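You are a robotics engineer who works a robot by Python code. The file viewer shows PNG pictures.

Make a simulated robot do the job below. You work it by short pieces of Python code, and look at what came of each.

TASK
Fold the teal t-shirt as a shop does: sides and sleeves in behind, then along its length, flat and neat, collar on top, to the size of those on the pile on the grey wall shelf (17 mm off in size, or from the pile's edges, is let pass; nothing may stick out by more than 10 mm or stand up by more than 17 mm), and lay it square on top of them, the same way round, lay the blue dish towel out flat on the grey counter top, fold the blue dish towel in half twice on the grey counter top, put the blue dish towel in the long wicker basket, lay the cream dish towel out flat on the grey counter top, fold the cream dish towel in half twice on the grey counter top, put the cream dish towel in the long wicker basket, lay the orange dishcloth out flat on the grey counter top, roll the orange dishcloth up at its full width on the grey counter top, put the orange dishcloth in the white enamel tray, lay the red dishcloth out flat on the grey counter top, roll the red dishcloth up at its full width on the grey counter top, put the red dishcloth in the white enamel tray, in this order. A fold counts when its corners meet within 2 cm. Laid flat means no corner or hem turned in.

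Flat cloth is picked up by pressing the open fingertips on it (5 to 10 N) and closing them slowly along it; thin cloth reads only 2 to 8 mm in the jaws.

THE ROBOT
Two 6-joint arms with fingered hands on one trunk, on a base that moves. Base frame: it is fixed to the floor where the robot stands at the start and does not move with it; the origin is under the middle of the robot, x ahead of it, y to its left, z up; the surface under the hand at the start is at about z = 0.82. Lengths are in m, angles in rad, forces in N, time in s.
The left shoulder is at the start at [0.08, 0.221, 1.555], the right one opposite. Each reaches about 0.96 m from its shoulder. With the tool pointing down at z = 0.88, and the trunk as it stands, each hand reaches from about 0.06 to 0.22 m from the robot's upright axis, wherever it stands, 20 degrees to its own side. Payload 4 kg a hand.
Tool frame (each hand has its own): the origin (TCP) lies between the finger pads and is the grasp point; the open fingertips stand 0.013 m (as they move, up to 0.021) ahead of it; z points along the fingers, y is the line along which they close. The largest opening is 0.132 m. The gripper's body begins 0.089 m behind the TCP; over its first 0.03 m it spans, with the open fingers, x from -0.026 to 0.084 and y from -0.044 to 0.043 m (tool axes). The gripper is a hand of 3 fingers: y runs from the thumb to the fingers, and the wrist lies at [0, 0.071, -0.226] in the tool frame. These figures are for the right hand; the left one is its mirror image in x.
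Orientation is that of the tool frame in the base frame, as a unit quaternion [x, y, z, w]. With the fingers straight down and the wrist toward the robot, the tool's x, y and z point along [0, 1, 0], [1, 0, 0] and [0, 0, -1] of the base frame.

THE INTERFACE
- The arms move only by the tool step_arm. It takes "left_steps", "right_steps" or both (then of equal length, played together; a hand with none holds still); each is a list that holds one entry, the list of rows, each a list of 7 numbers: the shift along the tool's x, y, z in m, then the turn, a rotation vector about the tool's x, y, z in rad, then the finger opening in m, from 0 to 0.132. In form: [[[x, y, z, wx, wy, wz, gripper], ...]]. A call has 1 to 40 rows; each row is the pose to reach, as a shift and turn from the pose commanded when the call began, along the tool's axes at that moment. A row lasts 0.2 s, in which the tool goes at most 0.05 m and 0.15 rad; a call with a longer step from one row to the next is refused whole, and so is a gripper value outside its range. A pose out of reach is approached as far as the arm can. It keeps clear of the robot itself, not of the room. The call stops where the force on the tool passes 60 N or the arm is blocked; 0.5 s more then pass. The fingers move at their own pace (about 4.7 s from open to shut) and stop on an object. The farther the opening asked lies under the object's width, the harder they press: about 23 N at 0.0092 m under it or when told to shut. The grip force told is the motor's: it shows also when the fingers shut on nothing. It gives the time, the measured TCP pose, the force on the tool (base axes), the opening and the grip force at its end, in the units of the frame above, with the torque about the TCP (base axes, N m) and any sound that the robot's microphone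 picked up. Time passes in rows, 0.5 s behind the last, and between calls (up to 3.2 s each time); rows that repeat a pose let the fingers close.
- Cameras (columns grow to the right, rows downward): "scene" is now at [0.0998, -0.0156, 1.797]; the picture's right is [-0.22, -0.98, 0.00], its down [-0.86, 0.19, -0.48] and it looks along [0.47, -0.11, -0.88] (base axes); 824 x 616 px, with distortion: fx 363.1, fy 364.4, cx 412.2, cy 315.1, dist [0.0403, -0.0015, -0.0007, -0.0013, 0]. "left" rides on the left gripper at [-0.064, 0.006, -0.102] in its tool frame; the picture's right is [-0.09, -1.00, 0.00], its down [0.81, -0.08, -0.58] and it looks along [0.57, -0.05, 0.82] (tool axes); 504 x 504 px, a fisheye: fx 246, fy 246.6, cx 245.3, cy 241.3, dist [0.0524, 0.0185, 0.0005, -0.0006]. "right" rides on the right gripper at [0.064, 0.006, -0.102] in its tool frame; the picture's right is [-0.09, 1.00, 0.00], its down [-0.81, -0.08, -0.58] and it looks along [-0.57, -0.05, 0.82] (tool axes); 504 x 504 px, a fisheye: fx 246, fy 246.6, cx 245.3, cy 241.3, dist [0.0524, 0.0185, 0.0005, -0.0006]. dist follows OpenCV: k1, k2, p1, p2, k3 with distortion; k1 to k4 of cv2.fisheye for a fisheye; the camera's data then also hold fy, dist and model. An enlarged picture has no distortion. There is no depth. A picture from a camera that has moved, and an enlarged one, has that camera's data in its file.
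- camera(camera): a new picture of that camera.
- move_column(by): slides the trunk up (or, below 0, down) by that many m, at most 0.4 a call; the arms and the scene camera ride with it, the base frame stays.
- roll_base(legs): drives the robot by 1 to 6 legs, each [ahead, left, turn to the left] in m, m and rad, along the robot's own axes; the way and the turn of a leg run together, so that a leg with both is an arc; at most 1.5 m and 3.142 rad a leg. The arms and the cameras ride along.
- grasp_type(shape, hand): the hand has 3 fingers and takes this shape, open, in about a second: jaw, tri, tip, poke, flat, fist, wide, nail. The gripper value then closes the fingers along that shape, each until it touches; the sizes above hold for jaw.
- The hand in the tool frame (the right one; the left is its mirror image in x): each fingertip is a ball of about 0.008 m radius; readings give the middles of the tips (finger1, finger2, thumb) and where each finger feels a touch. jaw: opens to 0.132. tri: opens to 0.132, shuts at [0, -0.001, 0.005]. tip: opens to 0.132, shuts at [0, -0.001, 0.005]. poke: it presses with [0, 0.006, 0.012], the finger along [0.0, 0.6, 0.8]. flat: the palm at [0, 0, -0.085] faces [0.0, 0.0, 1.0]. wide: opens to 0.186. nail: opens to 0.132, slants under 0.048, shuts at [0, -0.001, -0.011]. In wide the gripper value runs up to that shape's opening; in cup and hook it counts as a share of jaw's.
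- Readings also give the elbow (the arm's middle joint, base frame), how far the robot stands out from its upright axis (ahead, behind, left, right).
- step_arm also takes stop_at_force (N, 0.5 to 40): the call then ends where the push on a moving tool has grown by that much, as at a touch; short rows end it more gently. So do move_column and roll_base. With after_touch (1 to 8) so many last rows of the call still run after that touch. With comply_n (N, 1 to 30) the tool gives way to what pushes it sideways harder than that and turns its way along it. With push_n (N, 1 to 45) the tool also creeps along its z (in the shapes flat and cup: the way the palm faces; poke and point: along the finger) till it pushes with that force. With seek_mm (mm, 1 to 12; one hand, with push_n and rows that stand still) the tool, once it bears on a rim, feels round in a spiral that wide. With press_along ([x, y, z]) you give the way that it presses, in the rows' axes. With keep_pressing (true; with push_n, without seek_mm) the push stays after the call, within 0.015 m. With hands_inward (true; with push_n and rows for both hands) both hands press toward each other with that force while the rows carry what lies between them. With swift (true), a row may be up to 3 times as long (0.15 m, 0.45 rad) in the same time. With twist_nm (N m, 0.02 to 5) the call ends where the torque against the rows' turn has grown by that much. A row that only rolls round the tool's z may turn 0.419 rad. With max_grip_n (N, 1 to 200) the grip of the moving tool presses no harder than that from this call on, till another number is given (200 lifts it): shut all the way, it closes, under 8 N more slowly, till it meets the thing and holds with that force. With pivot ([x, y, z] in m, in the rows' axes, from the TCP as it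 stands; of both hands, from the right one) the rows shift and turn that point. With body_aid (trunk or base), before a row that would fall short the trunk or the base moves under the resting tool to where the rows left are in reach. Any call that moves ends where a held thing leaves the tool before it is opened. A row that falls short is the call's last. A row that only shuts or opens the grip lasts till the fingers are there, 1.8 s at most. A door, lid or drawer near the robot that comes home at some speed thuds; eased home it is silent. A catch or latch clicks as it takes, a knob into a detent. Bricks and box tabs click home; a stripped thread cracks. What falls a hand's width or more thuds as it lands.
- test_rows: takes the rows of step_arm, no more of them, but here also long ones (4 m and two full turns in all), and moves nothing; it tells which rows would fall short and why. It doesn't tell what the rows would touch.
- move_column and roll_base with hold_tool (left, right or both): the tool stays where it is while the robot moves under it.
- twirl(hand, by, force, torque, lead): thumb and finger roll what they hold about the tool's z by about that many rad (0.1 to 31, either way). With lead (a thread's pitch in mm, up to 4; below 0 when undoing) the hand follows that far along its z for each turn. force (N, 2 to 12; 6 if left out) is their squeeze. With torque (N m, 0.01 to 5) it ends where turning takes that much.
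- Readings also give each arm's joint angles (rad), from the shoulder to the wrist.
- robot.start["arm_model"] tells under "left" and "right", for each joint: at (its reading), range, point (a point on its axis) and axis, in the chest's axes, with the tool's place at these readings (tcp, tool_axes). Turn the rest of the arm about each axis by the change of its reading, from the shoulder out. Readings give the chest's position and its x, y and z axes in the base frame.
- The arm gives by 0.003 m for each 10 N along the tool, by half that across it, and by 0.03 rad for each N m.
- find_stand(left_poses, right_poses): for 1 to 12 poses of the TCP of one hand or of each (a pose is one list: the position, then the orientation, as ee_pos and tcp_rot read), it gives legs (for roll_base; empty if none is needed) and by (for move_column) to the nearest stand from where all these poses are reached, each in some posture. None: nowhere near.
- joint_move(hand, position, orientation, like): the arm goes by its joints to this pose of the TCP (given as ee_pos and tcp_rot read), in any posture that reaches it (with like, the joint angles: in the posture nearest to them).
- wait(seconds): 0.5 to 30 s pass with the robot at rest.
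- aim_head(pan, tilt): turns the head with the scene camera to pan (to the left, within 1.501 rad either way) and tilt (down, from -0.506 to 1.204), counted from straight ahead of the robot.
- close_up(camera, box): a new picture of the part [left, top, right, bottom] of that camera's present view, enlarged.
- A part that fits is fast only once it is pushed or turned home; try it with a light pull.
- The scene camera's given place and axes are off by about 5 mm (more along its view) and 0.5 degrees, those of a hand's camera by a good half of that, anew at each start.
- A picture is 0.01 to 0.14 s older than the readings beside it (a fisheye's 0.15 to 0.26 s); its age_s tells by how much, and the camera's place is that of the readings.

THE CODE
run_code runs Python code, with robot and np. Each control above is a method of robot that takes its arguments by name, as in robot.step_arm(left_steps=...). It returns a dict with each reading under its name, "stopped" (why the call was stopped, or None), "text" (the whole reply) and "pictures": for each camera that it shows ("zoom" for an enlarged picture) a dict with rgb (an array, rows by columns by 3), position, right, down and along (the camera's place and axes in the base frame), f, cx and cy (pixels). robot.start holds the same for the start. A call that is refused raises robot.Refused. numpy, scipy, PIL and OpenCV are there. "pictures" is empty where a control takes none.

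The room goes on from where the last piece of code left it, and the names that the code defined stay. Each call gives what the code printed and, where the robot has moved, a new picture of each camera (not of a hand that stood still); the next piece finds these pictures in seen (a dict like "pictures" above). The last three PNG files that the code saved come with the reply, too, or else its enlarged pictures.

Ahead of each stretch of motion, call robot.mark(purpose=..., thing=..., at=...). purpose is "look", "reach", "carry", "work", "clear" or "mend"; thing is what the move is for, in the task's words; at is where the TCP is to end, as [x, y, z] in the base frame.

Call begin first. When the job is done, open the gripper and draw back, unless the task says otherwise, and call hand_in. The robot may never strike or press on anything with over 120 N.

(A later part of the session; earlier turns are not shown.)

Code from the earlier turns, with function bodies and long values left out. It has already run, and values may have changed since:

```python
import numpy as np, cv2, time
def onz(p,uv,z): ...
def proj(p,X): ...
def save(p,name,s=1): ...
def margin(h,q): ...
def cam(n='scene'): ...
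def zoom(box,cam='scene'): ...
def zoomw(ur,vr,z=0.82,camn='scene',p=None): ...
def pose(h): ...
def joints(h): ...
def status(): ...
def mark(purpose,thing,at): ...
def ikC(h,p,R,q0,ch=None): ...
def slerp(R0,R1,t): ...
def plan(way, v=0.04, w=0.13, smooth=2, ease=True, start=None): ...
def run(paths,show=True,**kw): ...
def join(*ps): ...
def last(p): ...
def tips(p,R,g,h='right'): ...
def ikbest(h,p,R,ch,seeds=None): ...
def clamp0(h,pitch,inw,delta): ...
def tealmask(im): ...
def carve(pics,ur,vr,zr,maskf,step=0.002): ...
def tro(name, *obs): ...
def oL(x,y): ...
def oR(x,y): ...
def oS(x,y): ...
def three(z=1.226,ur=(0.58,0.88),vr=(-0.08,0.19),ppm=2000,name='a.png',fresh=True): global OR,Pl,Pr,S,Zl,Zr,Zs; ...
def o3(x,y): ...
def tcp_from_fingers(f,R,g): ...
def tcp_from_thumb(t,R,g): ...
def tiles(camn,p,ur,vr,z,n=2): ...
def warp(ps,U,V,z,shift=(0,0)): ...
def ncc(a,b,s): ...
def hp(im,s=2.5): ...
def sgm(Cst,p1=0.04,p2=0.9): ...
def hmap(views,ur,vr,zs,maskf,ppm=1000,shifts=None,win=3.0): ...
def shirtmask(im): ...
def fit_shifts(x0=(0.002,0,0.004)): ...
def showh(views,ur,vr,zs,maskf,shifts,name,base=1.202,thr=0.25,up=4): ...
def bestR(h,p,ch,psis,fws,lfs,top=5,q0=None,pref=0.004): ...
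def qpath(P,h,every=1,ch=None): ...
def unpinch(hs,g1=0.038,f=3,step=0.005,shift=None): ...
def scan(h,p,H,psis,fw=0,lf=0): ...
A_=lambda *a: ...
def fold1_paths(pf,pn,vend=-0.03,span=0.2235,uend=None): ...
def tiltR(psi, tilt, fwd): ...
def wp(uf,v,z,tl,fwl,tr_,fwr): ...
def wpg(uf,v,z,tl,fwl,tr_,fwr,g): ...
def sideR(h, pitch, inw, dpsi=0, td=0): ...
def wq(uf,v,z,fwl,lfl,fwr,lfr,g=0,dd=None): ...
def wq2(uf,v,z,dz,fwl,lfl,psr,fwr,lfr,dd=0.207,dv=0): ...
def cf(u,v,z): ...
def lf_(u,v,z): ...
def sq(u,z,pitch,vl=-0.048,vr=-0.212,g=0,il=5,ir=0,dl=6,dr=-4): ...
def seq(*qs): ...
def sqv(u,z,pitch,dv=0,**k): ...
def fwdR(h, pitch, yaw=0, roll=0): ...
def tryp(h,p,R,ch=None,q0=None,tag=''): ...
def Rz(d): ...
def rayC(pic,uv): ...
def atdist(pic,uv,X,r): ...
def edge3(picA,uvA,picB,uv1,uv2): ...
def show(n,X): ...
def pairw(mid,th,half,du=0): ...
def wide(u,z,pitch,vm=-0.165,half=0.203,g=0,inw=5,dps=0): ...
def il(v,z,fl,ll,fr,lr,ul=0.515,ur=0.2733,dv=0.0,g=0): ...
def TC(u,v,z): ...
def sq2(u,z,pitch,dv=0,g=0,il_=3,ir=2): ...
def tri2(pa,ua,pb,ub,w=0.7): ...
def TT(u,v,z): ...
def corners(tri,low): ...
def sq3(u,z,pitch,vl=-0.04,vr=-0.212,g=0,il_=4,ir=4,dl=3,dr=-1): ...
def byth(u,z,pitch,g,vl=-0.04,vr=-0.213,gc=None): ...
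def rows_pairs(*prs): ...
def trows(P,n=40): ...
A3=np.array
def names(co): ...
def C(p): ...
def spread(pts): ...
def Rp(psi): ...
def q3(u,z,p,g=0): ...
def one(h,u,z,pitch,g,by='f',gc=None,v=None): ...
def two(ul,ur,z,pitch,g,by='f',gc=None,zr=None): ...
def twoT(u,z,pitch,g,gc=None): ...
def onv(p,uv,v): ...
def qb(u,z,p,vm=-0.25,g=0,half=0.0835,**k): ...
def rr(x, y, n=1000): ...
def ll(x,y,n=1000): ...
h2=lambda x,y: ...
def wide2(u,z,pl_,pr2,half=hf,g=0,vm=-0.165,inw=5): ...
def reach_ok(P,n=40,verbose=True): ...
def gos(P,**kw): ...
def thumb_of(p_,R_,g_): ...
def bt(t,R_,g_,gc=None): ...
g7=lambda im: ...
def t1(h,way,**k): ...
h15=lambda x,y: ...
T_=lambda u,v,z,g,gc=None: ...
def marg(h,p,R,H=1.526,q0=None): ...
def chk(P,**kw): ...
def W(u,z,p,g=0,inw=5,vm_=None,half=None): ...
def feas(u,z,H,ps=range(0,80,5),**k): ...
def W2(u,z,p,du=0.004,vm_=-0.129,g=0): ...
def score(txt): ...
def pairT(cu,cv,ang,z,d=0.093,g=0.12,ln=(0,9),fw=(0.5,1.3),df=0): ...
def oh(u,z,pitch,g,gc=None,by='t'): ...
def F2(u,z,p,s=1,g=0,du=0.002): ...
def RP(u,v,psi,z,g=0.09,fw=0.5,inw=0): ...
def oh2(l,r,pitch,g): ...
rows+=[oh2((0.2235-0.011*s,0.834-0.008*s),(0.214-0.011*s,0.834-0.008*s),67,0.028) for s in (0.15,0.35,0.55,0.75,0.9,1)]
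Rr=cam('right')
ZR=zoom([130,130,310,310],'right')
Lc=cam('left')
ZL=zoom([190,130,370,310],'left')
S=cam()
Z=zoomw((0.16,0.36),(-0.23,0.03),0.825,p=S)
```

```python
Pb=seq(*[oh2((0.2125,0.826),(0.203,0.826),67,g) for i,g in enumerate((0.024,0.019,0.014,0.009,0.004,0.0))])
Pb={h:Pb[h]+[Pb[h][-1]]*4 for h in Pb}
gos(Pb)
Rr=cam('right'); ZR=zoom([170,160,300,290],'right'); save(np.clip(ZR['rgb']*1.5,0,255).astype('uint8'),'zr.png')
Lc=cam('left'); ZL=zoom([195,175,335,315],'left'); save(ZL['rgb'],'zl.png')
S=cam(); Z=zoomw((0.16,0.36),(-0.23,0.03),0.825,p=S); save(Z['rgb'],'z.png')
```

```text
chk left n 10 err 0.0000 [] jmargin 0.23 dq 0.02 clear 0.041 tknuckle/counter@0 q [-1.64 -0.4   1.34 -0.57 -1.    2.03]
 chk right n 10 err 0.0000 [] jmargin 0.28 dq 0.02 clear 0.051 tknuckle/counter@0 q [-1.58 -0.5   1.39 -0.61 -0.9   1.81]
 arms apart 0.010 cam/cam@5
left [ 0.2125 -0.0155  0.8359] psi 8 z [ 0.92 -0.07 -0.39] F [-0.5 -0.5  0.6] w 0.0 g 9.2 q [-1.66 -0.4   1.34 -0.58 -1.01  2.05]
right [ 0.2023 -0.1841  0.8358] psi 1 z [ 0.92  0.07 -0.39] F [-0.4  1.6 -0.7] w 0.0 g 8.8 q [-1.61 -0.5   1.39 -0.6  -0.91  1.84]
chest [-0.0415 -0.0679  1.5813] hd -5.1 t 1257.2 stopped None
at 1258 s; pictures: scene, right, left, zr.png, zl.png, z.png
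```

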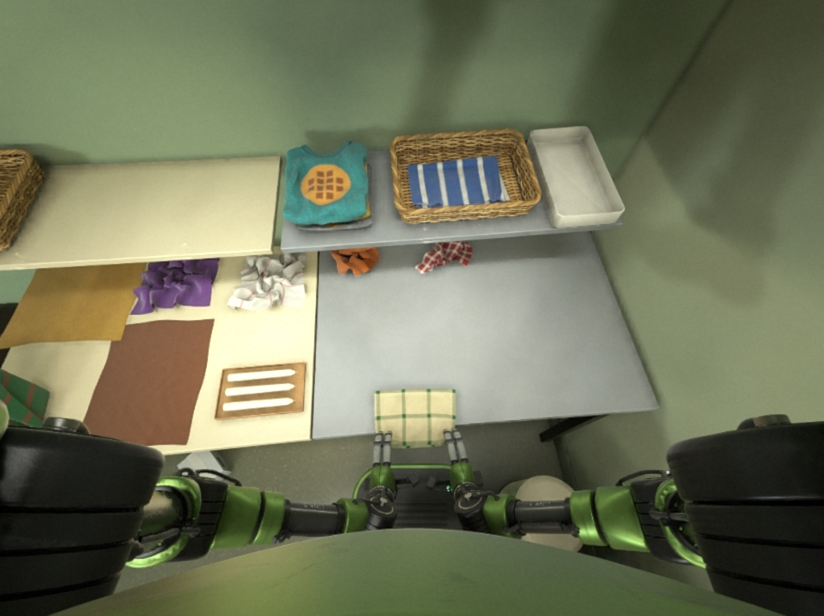

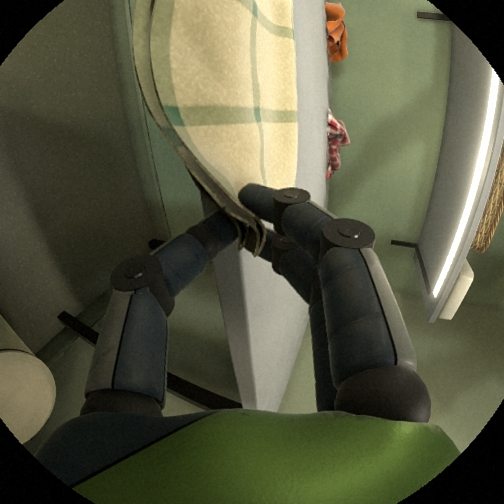

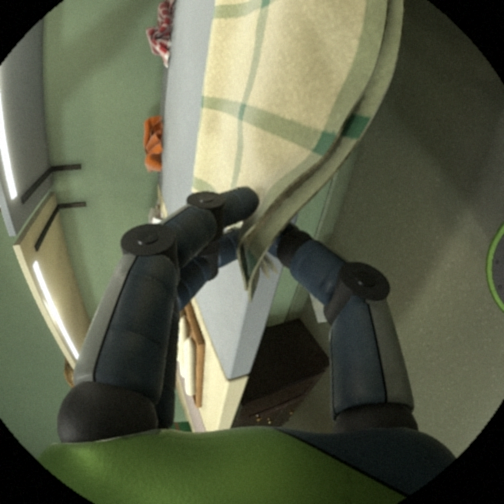

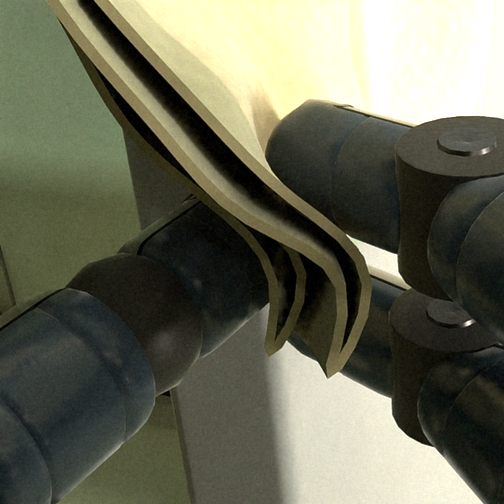

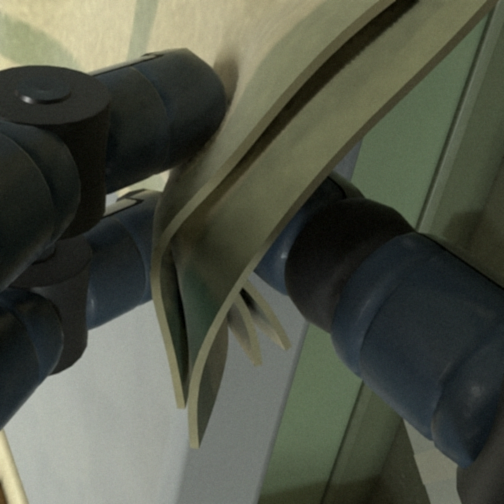

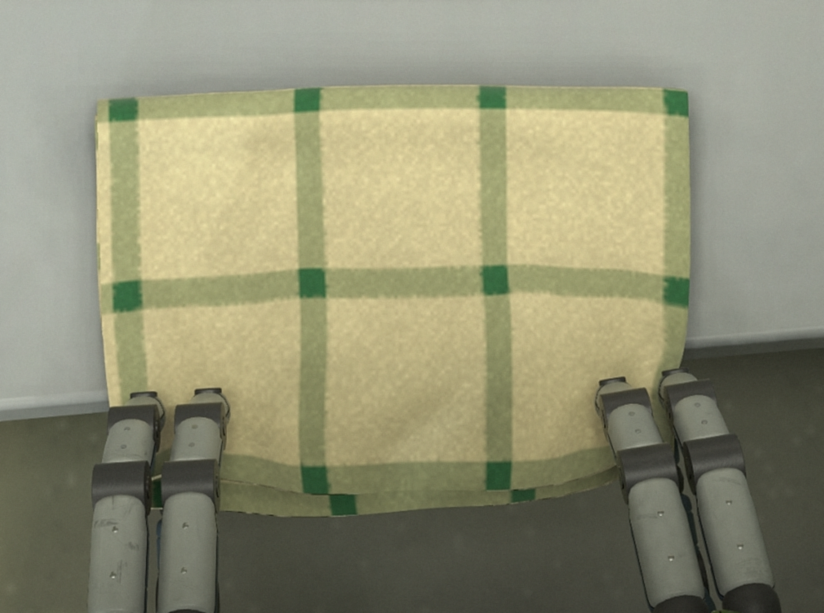

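```python
hb=0.0845
def qc(u,z,p,vm_,g=0,du=0): 
    return {'left':qb(u+du,z,p,vm=vm_,g=g,half=hb)['left'],'right':qb(u-du,z,p,vm=vm_,g=g,half=hb)['right']}
P=plan(seq(qc(0.215,0.862,65,-0.10,du=0.005),qc(0.24,0.905,62,-0.10,du=0.004),qc(0.29,0.97,60,-0.11,du=0.002),qc(0.36,1.06,63,-0.135),qc(0.44,1.2,72,-0.17),qc(0.49,1.35,83,-0.205)),v=0.024,w=0.08)
mark('carry','cream dish towel',qc(0.71,1.25,46,-0.25)['left'][0])
gos(P)
Rr=cam('right'); Lc=cam('left'); S=cam()
```

```text
chk left n 28 err 0.0000 [] jmargin 0.22 dq 0.14 clear 0.035 tknuckle/counter@2 q [-0.75  0.11  2.32 -0.47 -1.79  0.54]
 chk right n 28 err 0.0001 [] jmargin 0.05 dq 0.20 clear 0.043 tknuckle/counter@2 q [-0.05 -0.06  2.52  0.07 -1.71 -0.08]
 arms apart 0.009 cam/cam@26
left [ 0.4921 -0.1227  1.3478] psi 20 z [ 0.99 -0.07 -0.12] F [-0.1 -0.7  0.5] w 0.0 g 9.4 q [-0.76  0.11  2.32 -0.48 -1.79  0.55]
right [ 0.4908 -0.2872  1.3495] psi 9 z [ 0.99  0.07 -0.12] F [-0.9  1.4 -1.2] w 0.0 g 8.5 q [-0.07 -0.07  2.53  0.06 -1.71 -0.07]
chest [-0.0399 -0.0686  1.5813] hd -5.1 t 1265.5 stopped None
at 1266 s; pictures: scene, right, left
```

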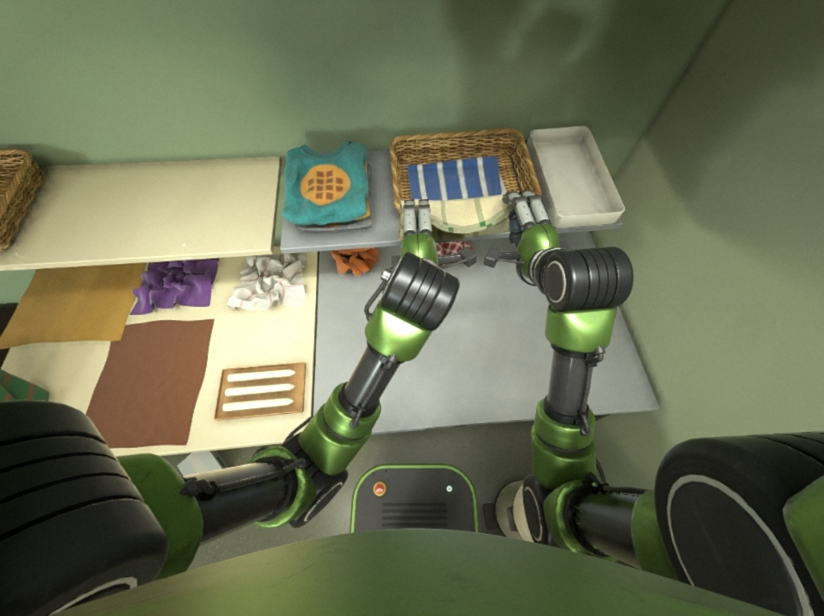

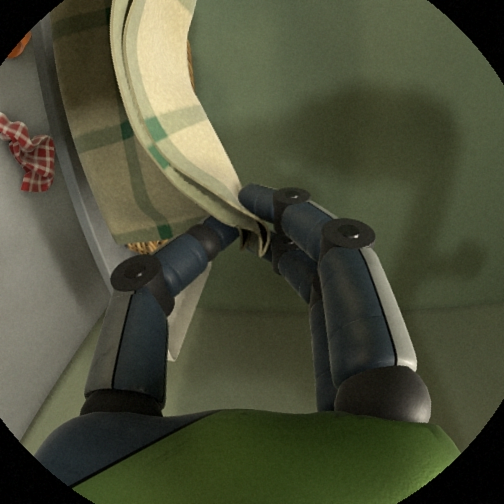

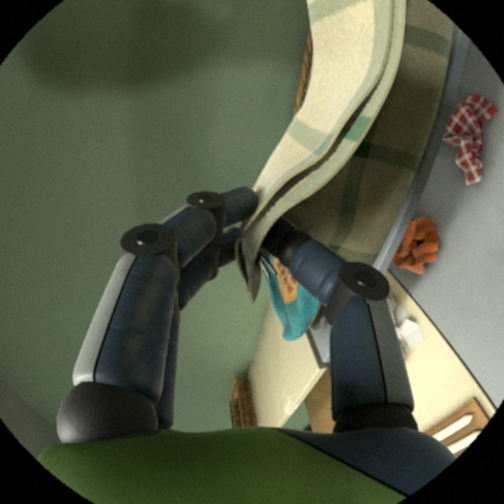

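```python
Z=zoom([390,170,550,260]); save(Z['rgb'],'z.png')
ZL=zoom([215,60,465,310],'left'); save(np.clip(ZL['rgb']*1.3,0,255).astype('uint8'),'zl.png')
ZR=zoom([50,40,290,280],'right'); save(np.clip(ZR['rgb']*1.3,0,255).astype('uint8'),'zr.png')
status()
```

```text
left [ 0.4921 -0.1227  1.3478] psi 20 z [ 0.99 -0.07 -0.12] F [-0.1 -0.7  0.5] w 0.0 g 9.4 q [-0.76  0.11  2.32 -0.48 -1.79  0.55]
right [ 0.4908 -0.2872  1.3495] psi 9 z [ 0.99  0.07 -0.12] F [-0.9  1.4 -1.2] w 0.0 g 8.5 q [-0.07 -0.07  2.53  0.06 -1.71 -0.07]
chest [-0.0399 -0.0686  1.5813] hd -5.1 t 1265.5 stopped None
at 1266 s; pictures: z.png, zl.png, zr.png
```

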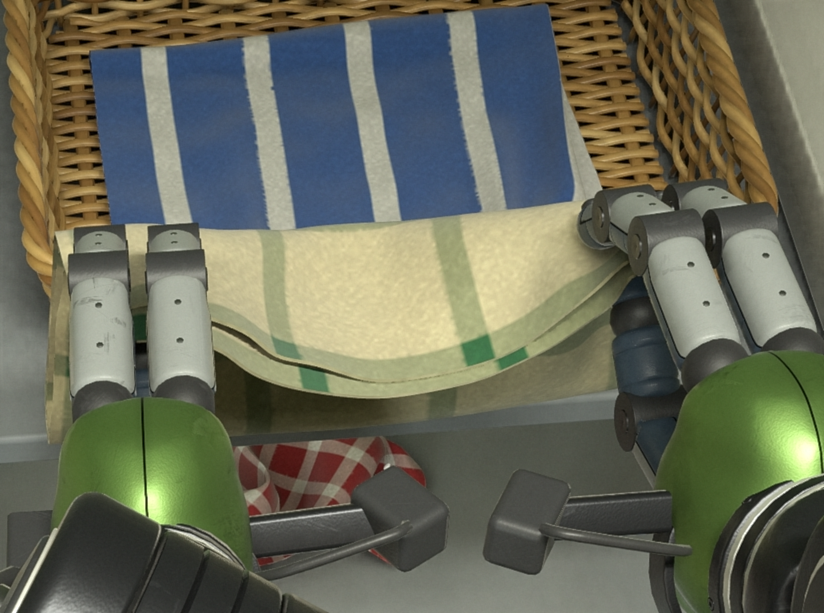

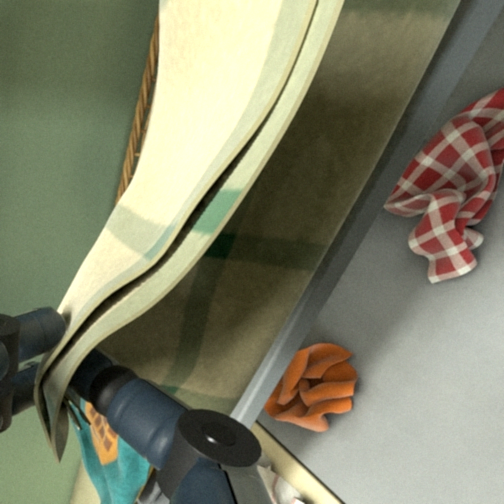

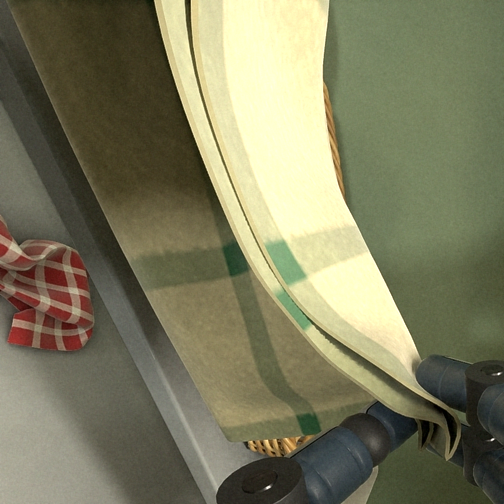

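```python
hb=0.088
P=plan(seq(qc(0.55,1.385,86,-0.22),qc(0.66,1.39,78,-0.24),qc(0.765,1.365,63,-0.247),qc(0.787,1.33,57,-0.247)),v=0.02,w=0.07)
P2=plan(seq(qc(0.79,1.303,53,-0.247),qc(0.768,1.285,49,-0.247),qc(0.735,1.264,46.5,-0.247)),v=0.009,w=0.05,start=last(P))
P3=plan(seq(qc(0.698,1.243,45.5,-0.247)),v=0.009,w=0.05,start=last(P2))
print(chk(join(P,P2,P3)),reach_ok(join(P,P2,P3)))
```

```text
right hand would fall short: row 38, 39 (row 38: joint 5 at its end (1 is at the shoulder); short by 0.007 m and 0.0 rad; no clear posture reaches the last pose from here; it does with the base 0.0 m ahead and 0.1 to the left; it does with the tool turned by [0.192, -0.14, 0.122] rad about the base axes; with body_aid the robot 
 chk left n 39 err 0.0001 [] jmargin 0.09 dq 0.11 clear -0.012 tknuckle/basket@34 q [-0.4   0.74  1.3   0.03 -1.92  0.5 ]
 chk right n 39 err 0.0036 [37, 38] jmargin 0.00 dq 0.11 clear -0.012 tknuckle/basket@34 q [ 0.01  0.66  1.45  0.06 -2.01 -0.13]
 arms apart 0.005 cam/cam@0
 False
at 1266 s; pictures: scene
```

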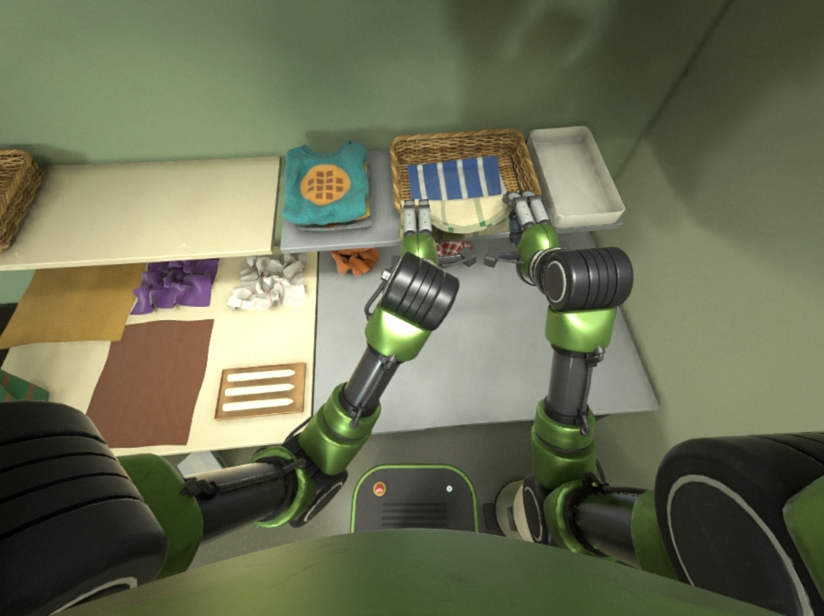

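```python
def toolpt(h,c,uv,x=0.0):
    p,R=pose(h); o,d=rayC(c,uv); o=R.T@(o-p); d=R.T@d; return o+d*(x-o[0])/d[0]
for nm,uv,x in [('ball',(208,240),0),('hinge',(135,273),0.009),('hinge out',(111,280),0.0),('base out',(84,395),0),('base',(125,405),0)]: print(nm,np.round(toolpt('right',Rr,uv,x),4))
def thumbprof(p,R,g):
    o=g/2*np.array([1,1,0.85,0.2])
    pts=[(-0.009,0.004,0.008),(-0.019,-0.008,0.008),(-0.037,-0.028,0.011),(-0.035,-0.08,0.012)]
    return [(A3(p)+R@A3([0,y-oo,z]),r) for (y,z,r),oo in zip(pts,o)]
def rimclear(p,R,g):
    pr_=thumbprof(p,R,g); best=9
    for (a,ra),(b,rb) in zip(pr_[:-1],pr_[1:]):
        for s in np.linspace(0,1,8):
            X=a+(b-a)*s; best=min(best,np.hypot(X[0]-0.612,X[2]-1.222)-0.011-(ra+(rb-ra)*s))
    return round(best,4)
for u,z,p_,g in [(0.70,1.243,48,0),(0.69,1.243,49,0),(0.705,1.255,50,0.036),(0.69,1.265,52,0.036),(0.675,1.278,55,0.036),(0.655,1.288,59,0.036),(0.63,1.295,64,0.036)]:
    q=qc(u,z,p_,-0.247,g)['right']; r=ikC('right',A3(q[0]),q[1],joints('right'),None)
    print(u,z,p_,rimclear(*q),np.round(tips(*q)[2],3),round(r[1],4),round(float(margin('right',r[0])),3))
```

```text
ball [ 0.     -0.0178 -0.0087]
hinge [ 0.009  -0.0402 -0.0398]
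hinge out [ 0.     -0.0583 -0.0334]
base out [ 0.     -0.0471 -0.0831]
base [ 0.     -0.0326 -0.084 ]
0.7 1.243 48 0.0159 [ 0.697 -0.335  1.234] 0.0001 0.031
0.69 1.243 49 0.0084 [ 0.687 -0.335  1.234] 0.0 0.026
0.705 1.255 50 0.0151 [ 0.691 -0.335  1.232] 0.0001 0.044
0.69 1.265 52 0.0085 [ 0.677 -0.335  1.241] 0.0 0.024
0.675 1.278 55 0.0089 [ 0.663 -0.335  1.254] 0.0 0.017
0.655 1.288 59 0.0144 [ 0.645 -0.335  1.263] 0.0 0.034
0.63 1.295 64 0.0237 [ 0.622 -0.335  1.269] 0.0 0.08
at 1266 s; pictures: none, as the robot has not moved
```

```python
def thumbprof(p,R,g):
    o=g/2*np.array([1,0.95,0.62,0.1])
    pts=[(-0.009,0.004,0.008),(-0.018,-0.009,0.008),(-0.043,-0.037,0.0135),(-0.034,-0.084,0.013)]
    return [(A3(p)+R@A3([0,y-oo,z]),r) for (y,z,r),oo in zip(pts,o)]
for u,z,p_,g in [(0.705,1.243,48,0),(0.70,1.246,48.5,0),(0.695,1.25,49.5,0),(0.71,1.256,49,0.024),(0.70,1.27,52,0.028),(0.685,1.282,55,0.03),(0.665,1.29,59,0.03),(0.64,1.297,64,0.03),(0.61,1.305,69,0.03)]:
    q=qc(u,z,p_,-0.247,g)['right']; r=ikC('right',A3(q[0]),q[1],joints('right'),None)
    print(u,z,p_,rimclear(*q),np.round(tips(*q)[2],3),round(r[1],4),round(float(margin('right',r[0])),3))
P3=plan(seq(qc(0.705,1.244,48,-0.247)),v=0.009,w=0.05,start=last(P2))
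P2=plan(seq(qc(0.79,1.303,53,-0.247),qc(0.768,1.285,50,-0.247),qc(0.737,1.264,48,-0.247)),v=0.009,w=0.05,start=last(P))
print(reach_ok(join(P,P2,P3)))
```

```text
0.705 1.243 48 0.0134 [ 0.702 -0.335  1.234] 0.0 0.041
0.7 1.246 48.5 0.0107 [ 0.697 -0.335  1.237] 0.0001 0.031
0.695 1.25 49.5 0.0087 [ 0.692 -0.335  1.241] 0.0 0.028
0.71 1.256 49 0.0177 [ 0.699 -0.335  1.238] 0.0 0.037
0.7 1.27 52 0.0159 [ 0.689 -0.335  1.249] 0.0 0.032
0.685 1.282 55 0.0159 [ 0.675 -0.335  1.26 ] 0.0 0.026
0.665 1.29 59 0.018 [ 0.656 -0.335  1.267] 0.0 0.045
0.64 1.297 64 0.0264 [ 0.633 -0.335  1.274] 0.0001 0.089
0.61 1.305 69 0.0403 [ 0.605 -0.335  1.281] 0.0 0.14
True
at 1266 s; pictures: scene
```

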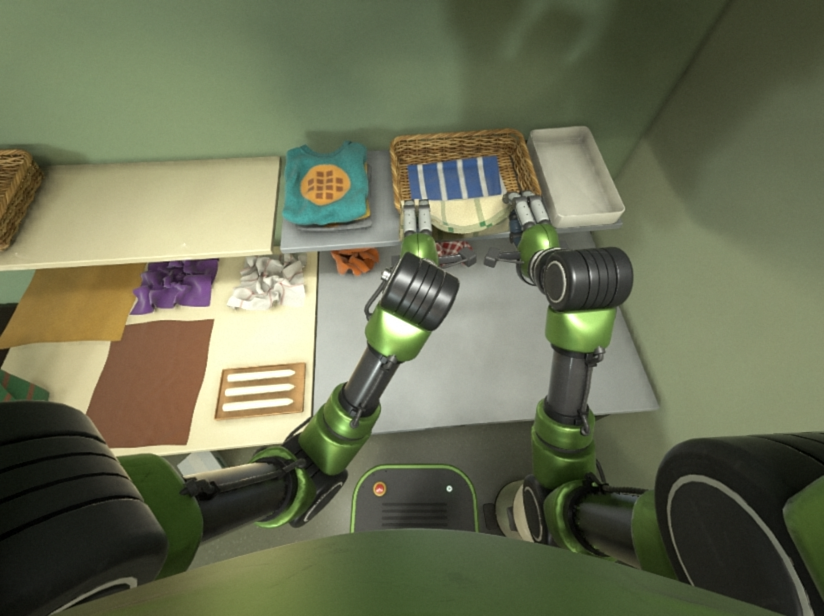

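```python
run(join(P,P2))
Rr=cam('right'); Lc=cam('left'); S=cam()
Zb=zoomw((0.58,0.87),(-0.42,-0.08),1.19,p=S); save(Zb['rgb'],'zb.png')
```

```text
left [ 0.7369 -0.1585  1.2647] psi 5 z [ 0.74 -0.06 -0.67] F [ 0.2 -1.   0. ] w 0.0 g 9.4 q [-0.38  0.82  1.21  0.01 -1.87  0.47]
right [ 0.7364 -0.3348  1.2632] psi 2 z [ 0.74  0.07 -0.67] F [ 0.3  1.7 -0.6] w 0.0 g 8.7 q [-0.    0.74  1.36  0.05 -1.96 -0.13]
chest [-0.0362 -0.0692  1.5813] hd -5.1 t 1273.3 stopped None
at 1273 s; pictures: scene, right, left, zb.png
```

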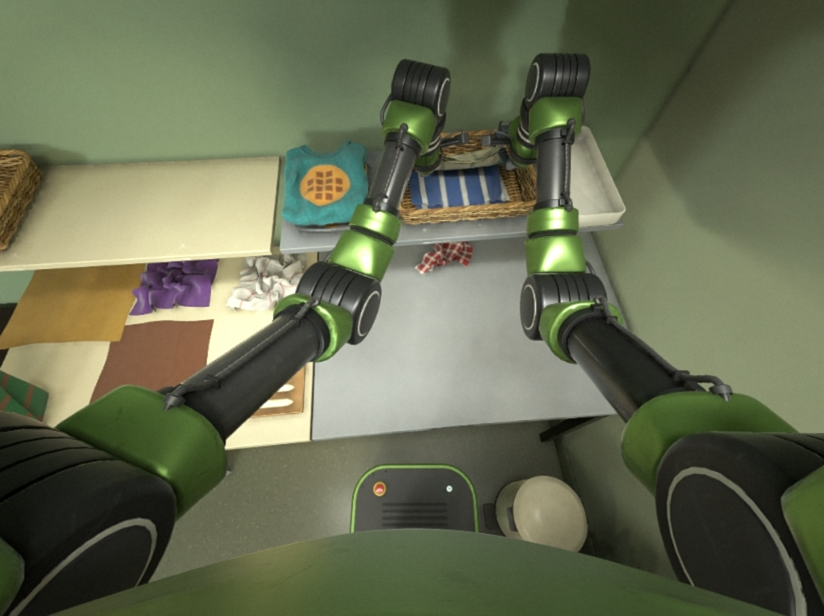

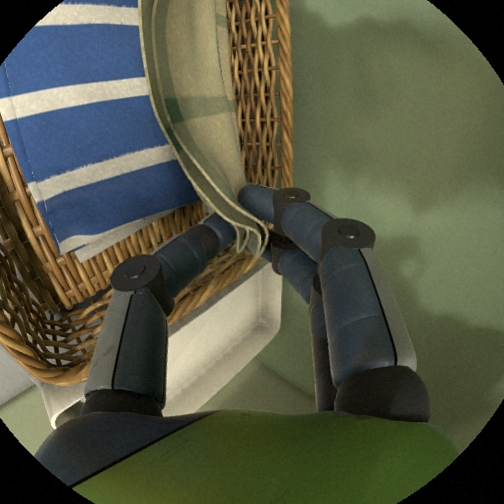

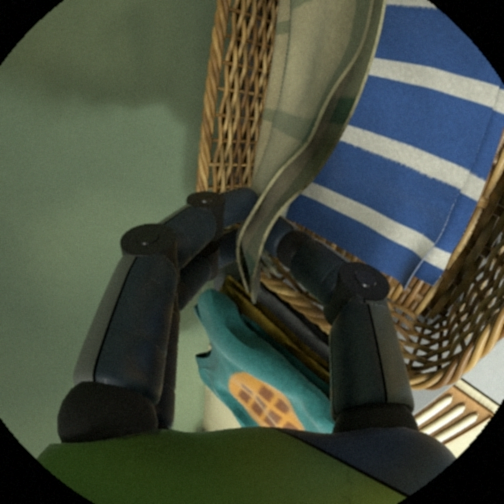

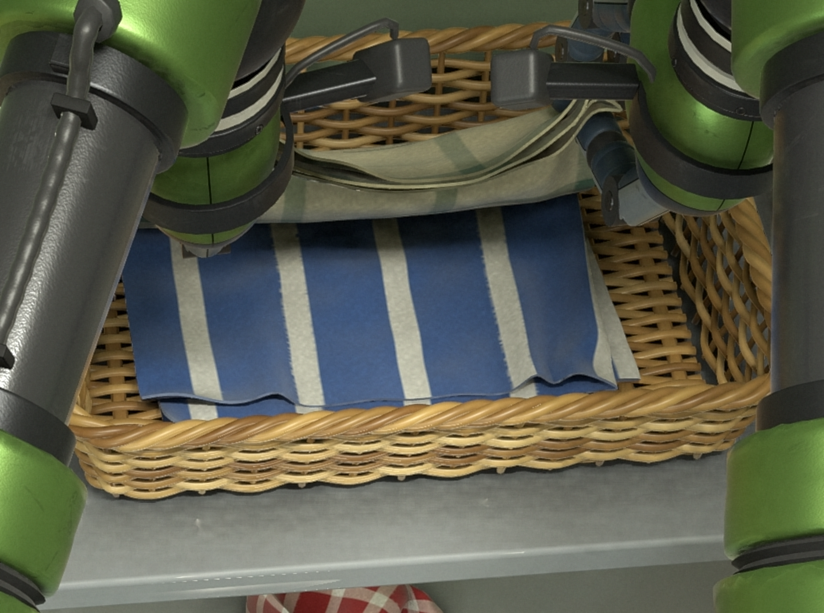

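```python
print(onz(Rr,(231,100),1.2),onz(Lc,(262,120),1.2))
P3=plan(seq(qc(0.72,1.252,48,-0.247),qc(0.703,1.243,48,-0.247)),v=0.008,w=0.05)
gos(P3)
Rr=cam('right'); Lc=cam('left'); S=cam()
Zb=zoomw((0.58,0.87),(-0.42,-0.08),1.19,p=S); save(Zb['rgb'],'zb.png')
```

```text
[ 0.7954 -0.2742  1.2   ] [ 0.7991 -0.2056  1.2   ]
 chk left n 8 err 0.0001 [] jmargin 0.12 dq 0.02 clear -0.012 tknuckle/basket@2 q [-0.41  0.72  1.33  0.01 -1.88  0.49]
 chk right n 8 err 0.0001 [] jmargin 0.03 dq 0.03 clear -0.012 tknuckle/basket@2 q [ 0.01  0.64  1.48  0.06 -1.98 -0.13]
 arms apart 0.015 cam/cam@0
left [ 0.7028 -0.1586  1.2429] psi 4 z [ 0.74 -0.07 -0.67] F [ 0.1 -0.9  0.4] w 0.0 g 8.8 q [-0.41  0.71  1.35  0.02 -1.89  0.49]
right [ 0.7034 -0.3349  1.2437] psi 1 z [ 0.74  0.08 -0.67] F [-0.1  1.3 -0.9] w 0.0 g 9.1 q [ 0.01  0.64  1.49  0.07 -1.99 -0.13]
chest [-0.0369 -0.0692  1.5813] hd -5.1 t 1275.2 stopped None
at 1275 s; pictures: scene, right, left, zb.png
```

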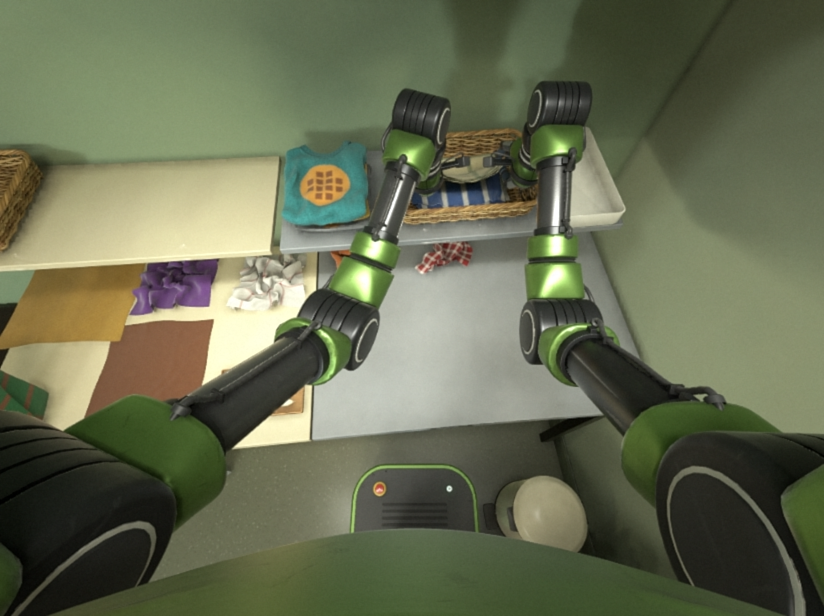

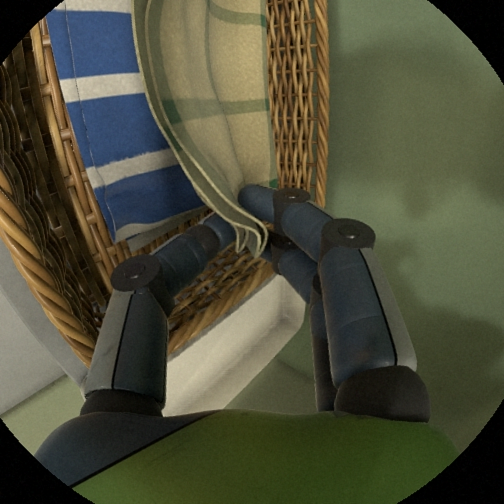

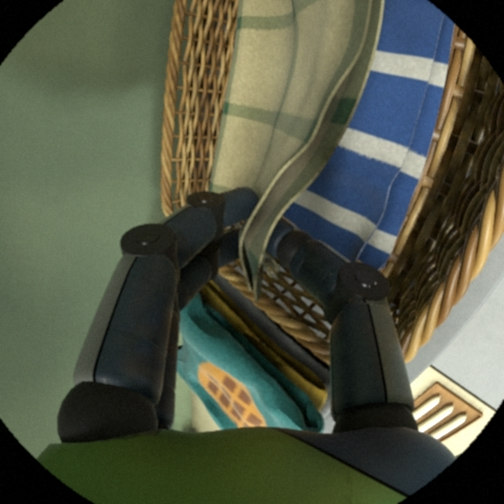

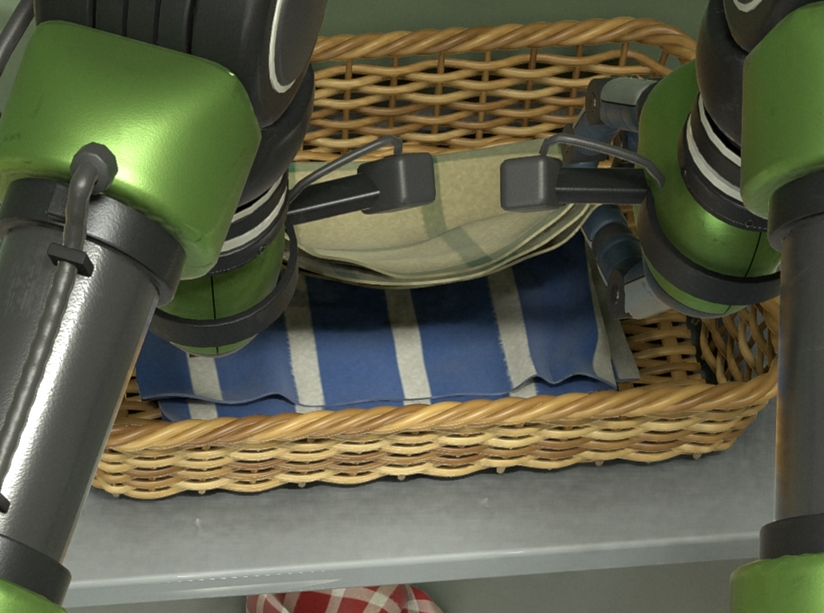

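```python
print(onz(Rr,(268,104),1.2),onz(Lc,(225,108),1.2))
def qt(u,z,p,g,gc=None):
    Q=qc(0,0,p,-0.247); out={}
    for h,v in (('left',-0.159),('right',-0.335)): out[h]=bt((u,v,z),Q[h][1],g,gc)
    return out
rows=[qt(0.699,1.2345,48,0.0,0.012),qt(0.698,1.235,48.5,0.006,0.012),qt(0.697,1.236,49,0.012),qt(0.696,1.237,49.5,0.018),qt(0.695,1.238,50,0.024),qt(0.694,1.239,50.5,0.028)]
Po=seq(*rows)
Pw=plan(seq(qt(0.686,1.247,52.5,0.03),qt(0.674,1.256,55.5,0.03),qt(0.656,1.264,59.5,0.03),qt(0.633,1.272,64,0.03)),v=0.008,w=0.05,start=last(Po))
PP=join(Po,Pw)
print(min(rimclear(*q) for q in PP['right']))
mark('clear','cream dish towel',PP['left'][-1][0])
gos(PP)
Rr=cam('right'); Lc=cam('left'); S=cam()
Zb=zoomw((0.58,0.87),(-0.42,-0.08),1.19,p=S); save(Zb['rgb'],'zb.png')
```

```text
[ 0.7814 -0.2787  1.2   ] [ 0.7834 -0.2119  1.2   ]
0.0083
 chk left n 18 err 0.0001 [] jmargin 0.12 dq 0.04 clear -0.012 tknuckle/basket@0 q [-0.51  0.49  1.77 -0.17 -1.86  0.5 ]
 chk right n 18 err 0.0001 [] jmargin 0.03 dq 0.05 clear -0.012 tknuckle/basket@0 q [ 0.03  0.39  1.94  0.1  -1.92 -0.14]
 arms apart 0.016 cam/cam@0
left [ 0.6394 -0.1574  1.295 ] psi 7 z [ 0.9  -0.07 -0.44] F [ 0.3 -0.3  0.2] w 0.0301 g 0.1 q [-0.52  0.49  1.78 -0.16 -1.87  0.5 ]
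right [ 0.6392 -0.3348  1.2948] psi 3 z [ 0.9   0.07 -0.44] F [-0.7  0.8 -0.7] w 0.0306 g 0.0 q [ 0.03  0.39  1.95  0.09 -1.93 -0.14]
chest [-0.0379 -0.0692  1.5813] hd -5.1 t 1279.3 stopped None
at 1279 s; pictures: scene, right, left, zb.png
```

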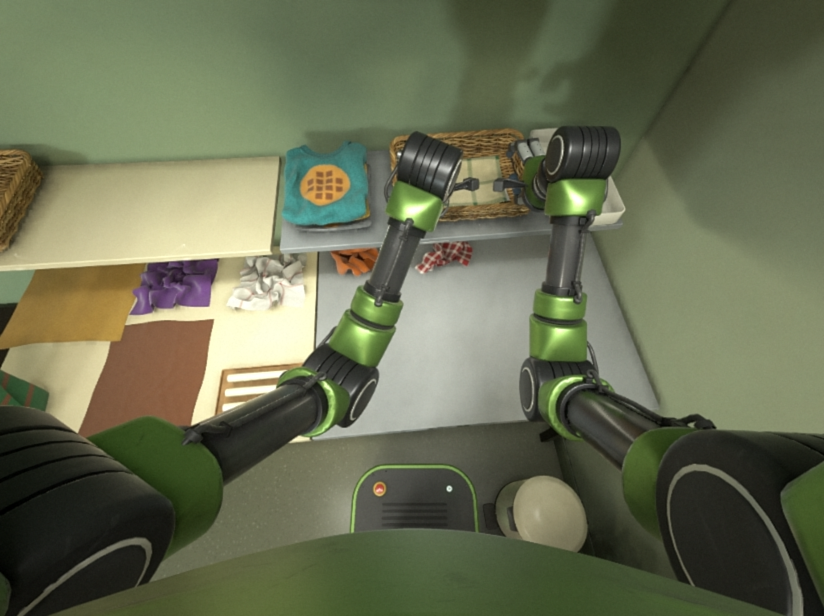

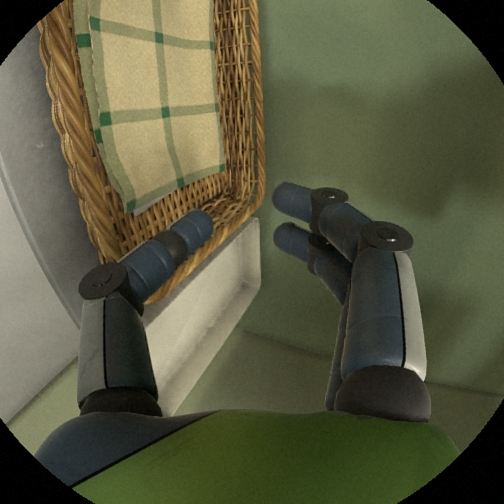

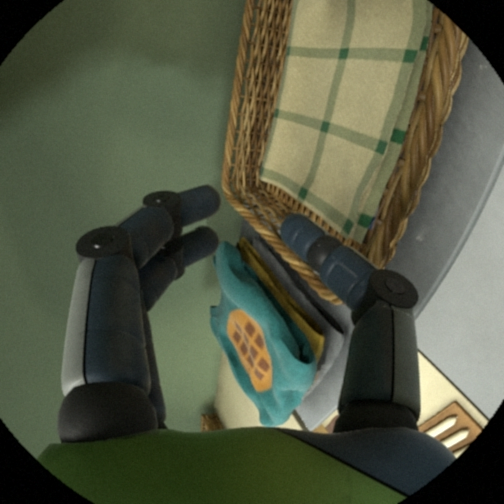

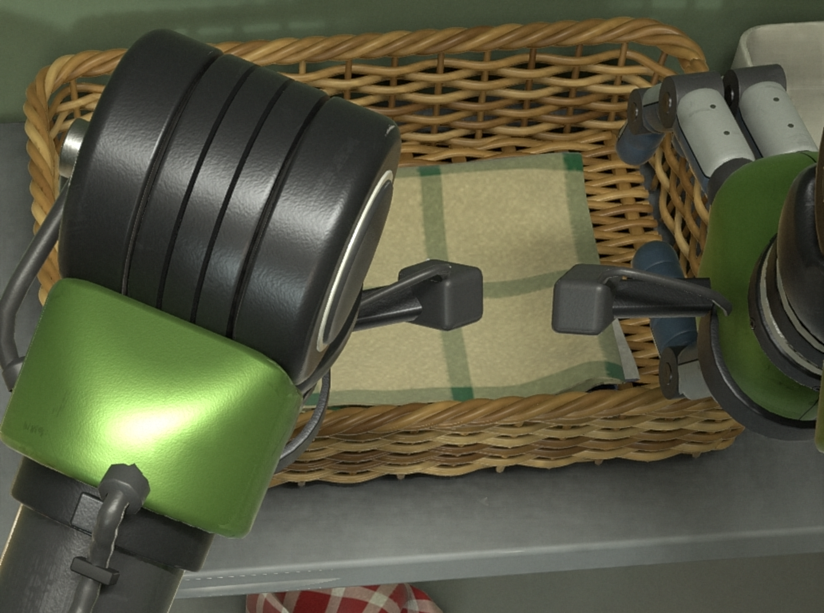

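```python
ZL=zoom([320,180,400,260],'left'); save(np.clip(ZL['rgb']*1.5,0,255).astype('uint8'),'zl.png')
ZR=zoom([90,150,170,230],'right'); save(np.clip(ZR['rgb']*1.5,0,255).astype('uint8'),'zr.png')
ZL2=zoom([250,20,460,250],'left'); save(np.clip(ZL2['rgb']*1.3,0,255).astype('uint8'),'zl2.png')
```

```text
at 1279 s; pictures: zl.png, zr.png, zl2.png
```

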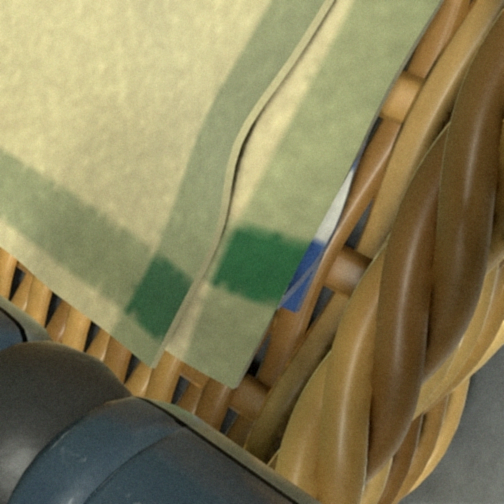

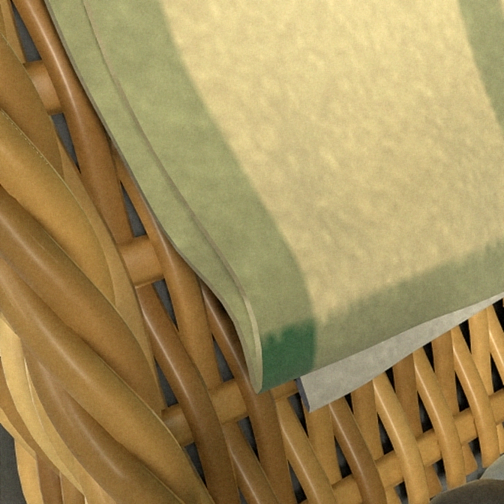

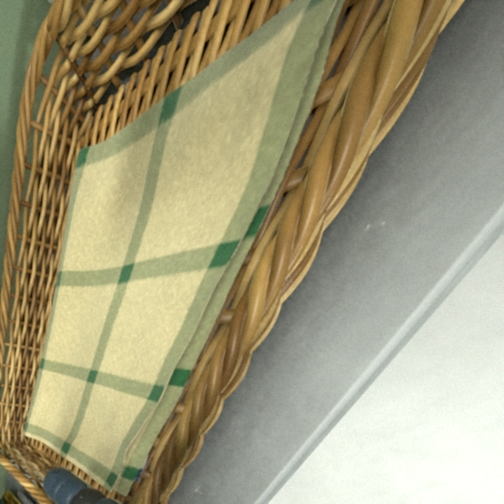

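```python
print(tri2(Lc,(325,127),Rr,(159,38)),tri2(Lc,(344,54),Rr,(165,112)))
print(tri2(Rr,(165,112),Zb,(443,291)), tri2(Rr,(106,118),Zb,(461,393)))
for z in (1.196,1.20):
    print(z,'corner1',onz(ZL,(155,366),z+0.002),'corner2',onz(ZL,(236,388),z),'x2',onz(ZL,(262,265),z),'x1',onz(ZL,(162,297),z+0.002))
    print('line1 L',onz(Lc,(303,193),z),'mid',onz(Lc,(325,127),z),'ridge L',onz(Lc,(261,176),z),onz(Lc,(275,113),z), 'blue',onz(ZL,(305,280),1.185))
ZL3=zoom([250,160,370,250],'left'); save(np.clip(ZL3['rgb']*1.5,0,255).astype('uint8'),'zl.png')
```

```text
(array([ 0.7247, -0.2086,  1.1763]), np.float64(0.0007050876832147763)) (array([ 0.7176, -0.2769,  1.1792]), np.float64(0.00015007709507605725))
(array([ 0.7151, -0.2768,  1.1854]), np.float64(0.008708864519111745)) (array([ 0.644 , -0.273 ,  1.1986]), np.float64(0.004358764195877986))
1.196 corner1 [ 0.6469 -0.1343  1.198 ] corner2 [ 0.6354 -0.1373  1.196 ] x2 [ 0.6395 -0.1544  1.196 ] x1 [ 0.6502 -0.144   1.198 ]
line1 L [ 0.7118 -0.1461  1.196 ] mid [ 0.7045 -0.2092  1.196 ] ridge L [ 0.7884 -0.1372  1.196 ] [ 0.7826 -0.2115  1.196 ] blue [ 0.6392 -0.1512  1.185 ]
1.2 corner1 [ 0.6443 -0.1364  1.202 ] corner2 [ 0.6331 -0.1393  1.2   ] x2 [ 0.6371 -0.156   1.2   ] x1 [ 0.6475 -0.1459  1.202 ]
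line1 L [ 0.7076 -0.1479  1.2   ] mid [ 0.7004 -0.2093  1.2   ] ridge L [ 0.7821 -0.1392  1.2   ] [ 0.7766 -0.2115  1.2   ] blue [ 0.6392 -0.1512  1.185 ]
at 1279 s; pictures: zl.png
```

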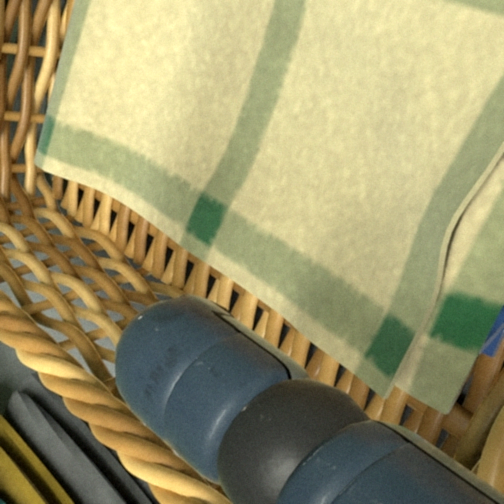

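```python
pl,Rl=pose('left'); pr,Rr_=pose('right')
Rlk=fwdR('left',70,68,0); plk=A3([0.682,-0.128,1.285])
P=plan({'left':[(A3([0.64,-0.135,1.318]),slerp(Rl,Rlk,0.25),0.04),(A3([0.66,-0.125,1.312]),slerp(Rl,Rlk,0.62),0.055),(plk,Rlk,0.07)],
        'right':[(A3([0.59,-0.35,1.315]),sideR('right',73,5),0.035),(A3([0.53,-0.38,1.30]),sideR('right',79,7),0.04),(A3([0.48,-0.40,1.24]),sideR('right',76,8),0.045)]},v=0.018,w=0.1)
print(chk(P),reach_ok(P))
```

```text
chk left n 16 err 0.0000 [] jmargin 0.03 dq 0.13 clear 0.010 tknuckle/basket@0 q [ 0.01  0.7   1.1   1.36 -1.88  0.4 ]
 chk right n 16 err 0.0000 [] jmargin 0.09 dq 0.06 clear 0.011 tknuckle/basket@0 q [ 0.39 -0.13  2.29  0.37 -1.63 -0.48]
 arms apart 0.023 cam/cam@0
 True
at 1279 s; pictures: scene
```

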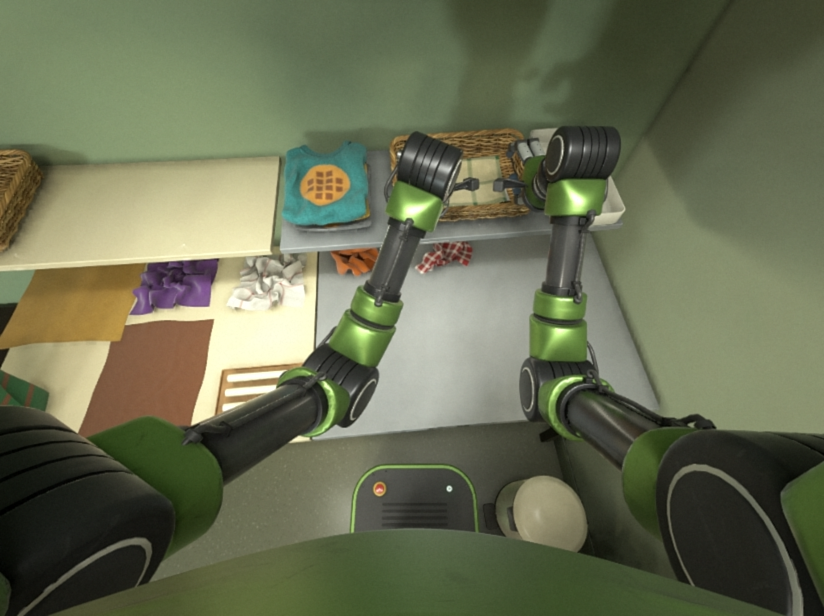

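```python
mark('look','cream dish towel',plk)
run(P)
Lc=cam('left'); 
c_=proj(Lc,A3([0.65,-0.137,1.185])); print(c_)
ZL=zoom([int(c_[0]-45),int(c_[1]-45),int(c_[0]+45),int(c_[1]+45)],'left'); save(np.clip(ZL['rgb']*1.6,0,255).astype('uint8'),'zl.png')
```

```text
left [ 0.6828 -0.1278  1.2847] psi 22 z [ 0.35 -0.87 -0.34] F [-0.5 -2.8 -0.6] w 0.069 g 0.1 q [ 0.01  0.7   1.12  1.37 -1.88  0.4 ]
right [ 0.4806 -0.3998  1.2395] psi -2 z [ 0.96  0.14 -0.23] F [-1.3  1.2 -0.2] w 0.044 g 0.0 q [ 0.39 -0.14  2.29  0.38 -1.62 -0.48]
chest [-0.0381 -0.0683  1.5813] hd -5.1 t 1283.7 stopped None
[275.0405 309.6761]
at 1284 s; pictures: scene, right, left, zl.png
```

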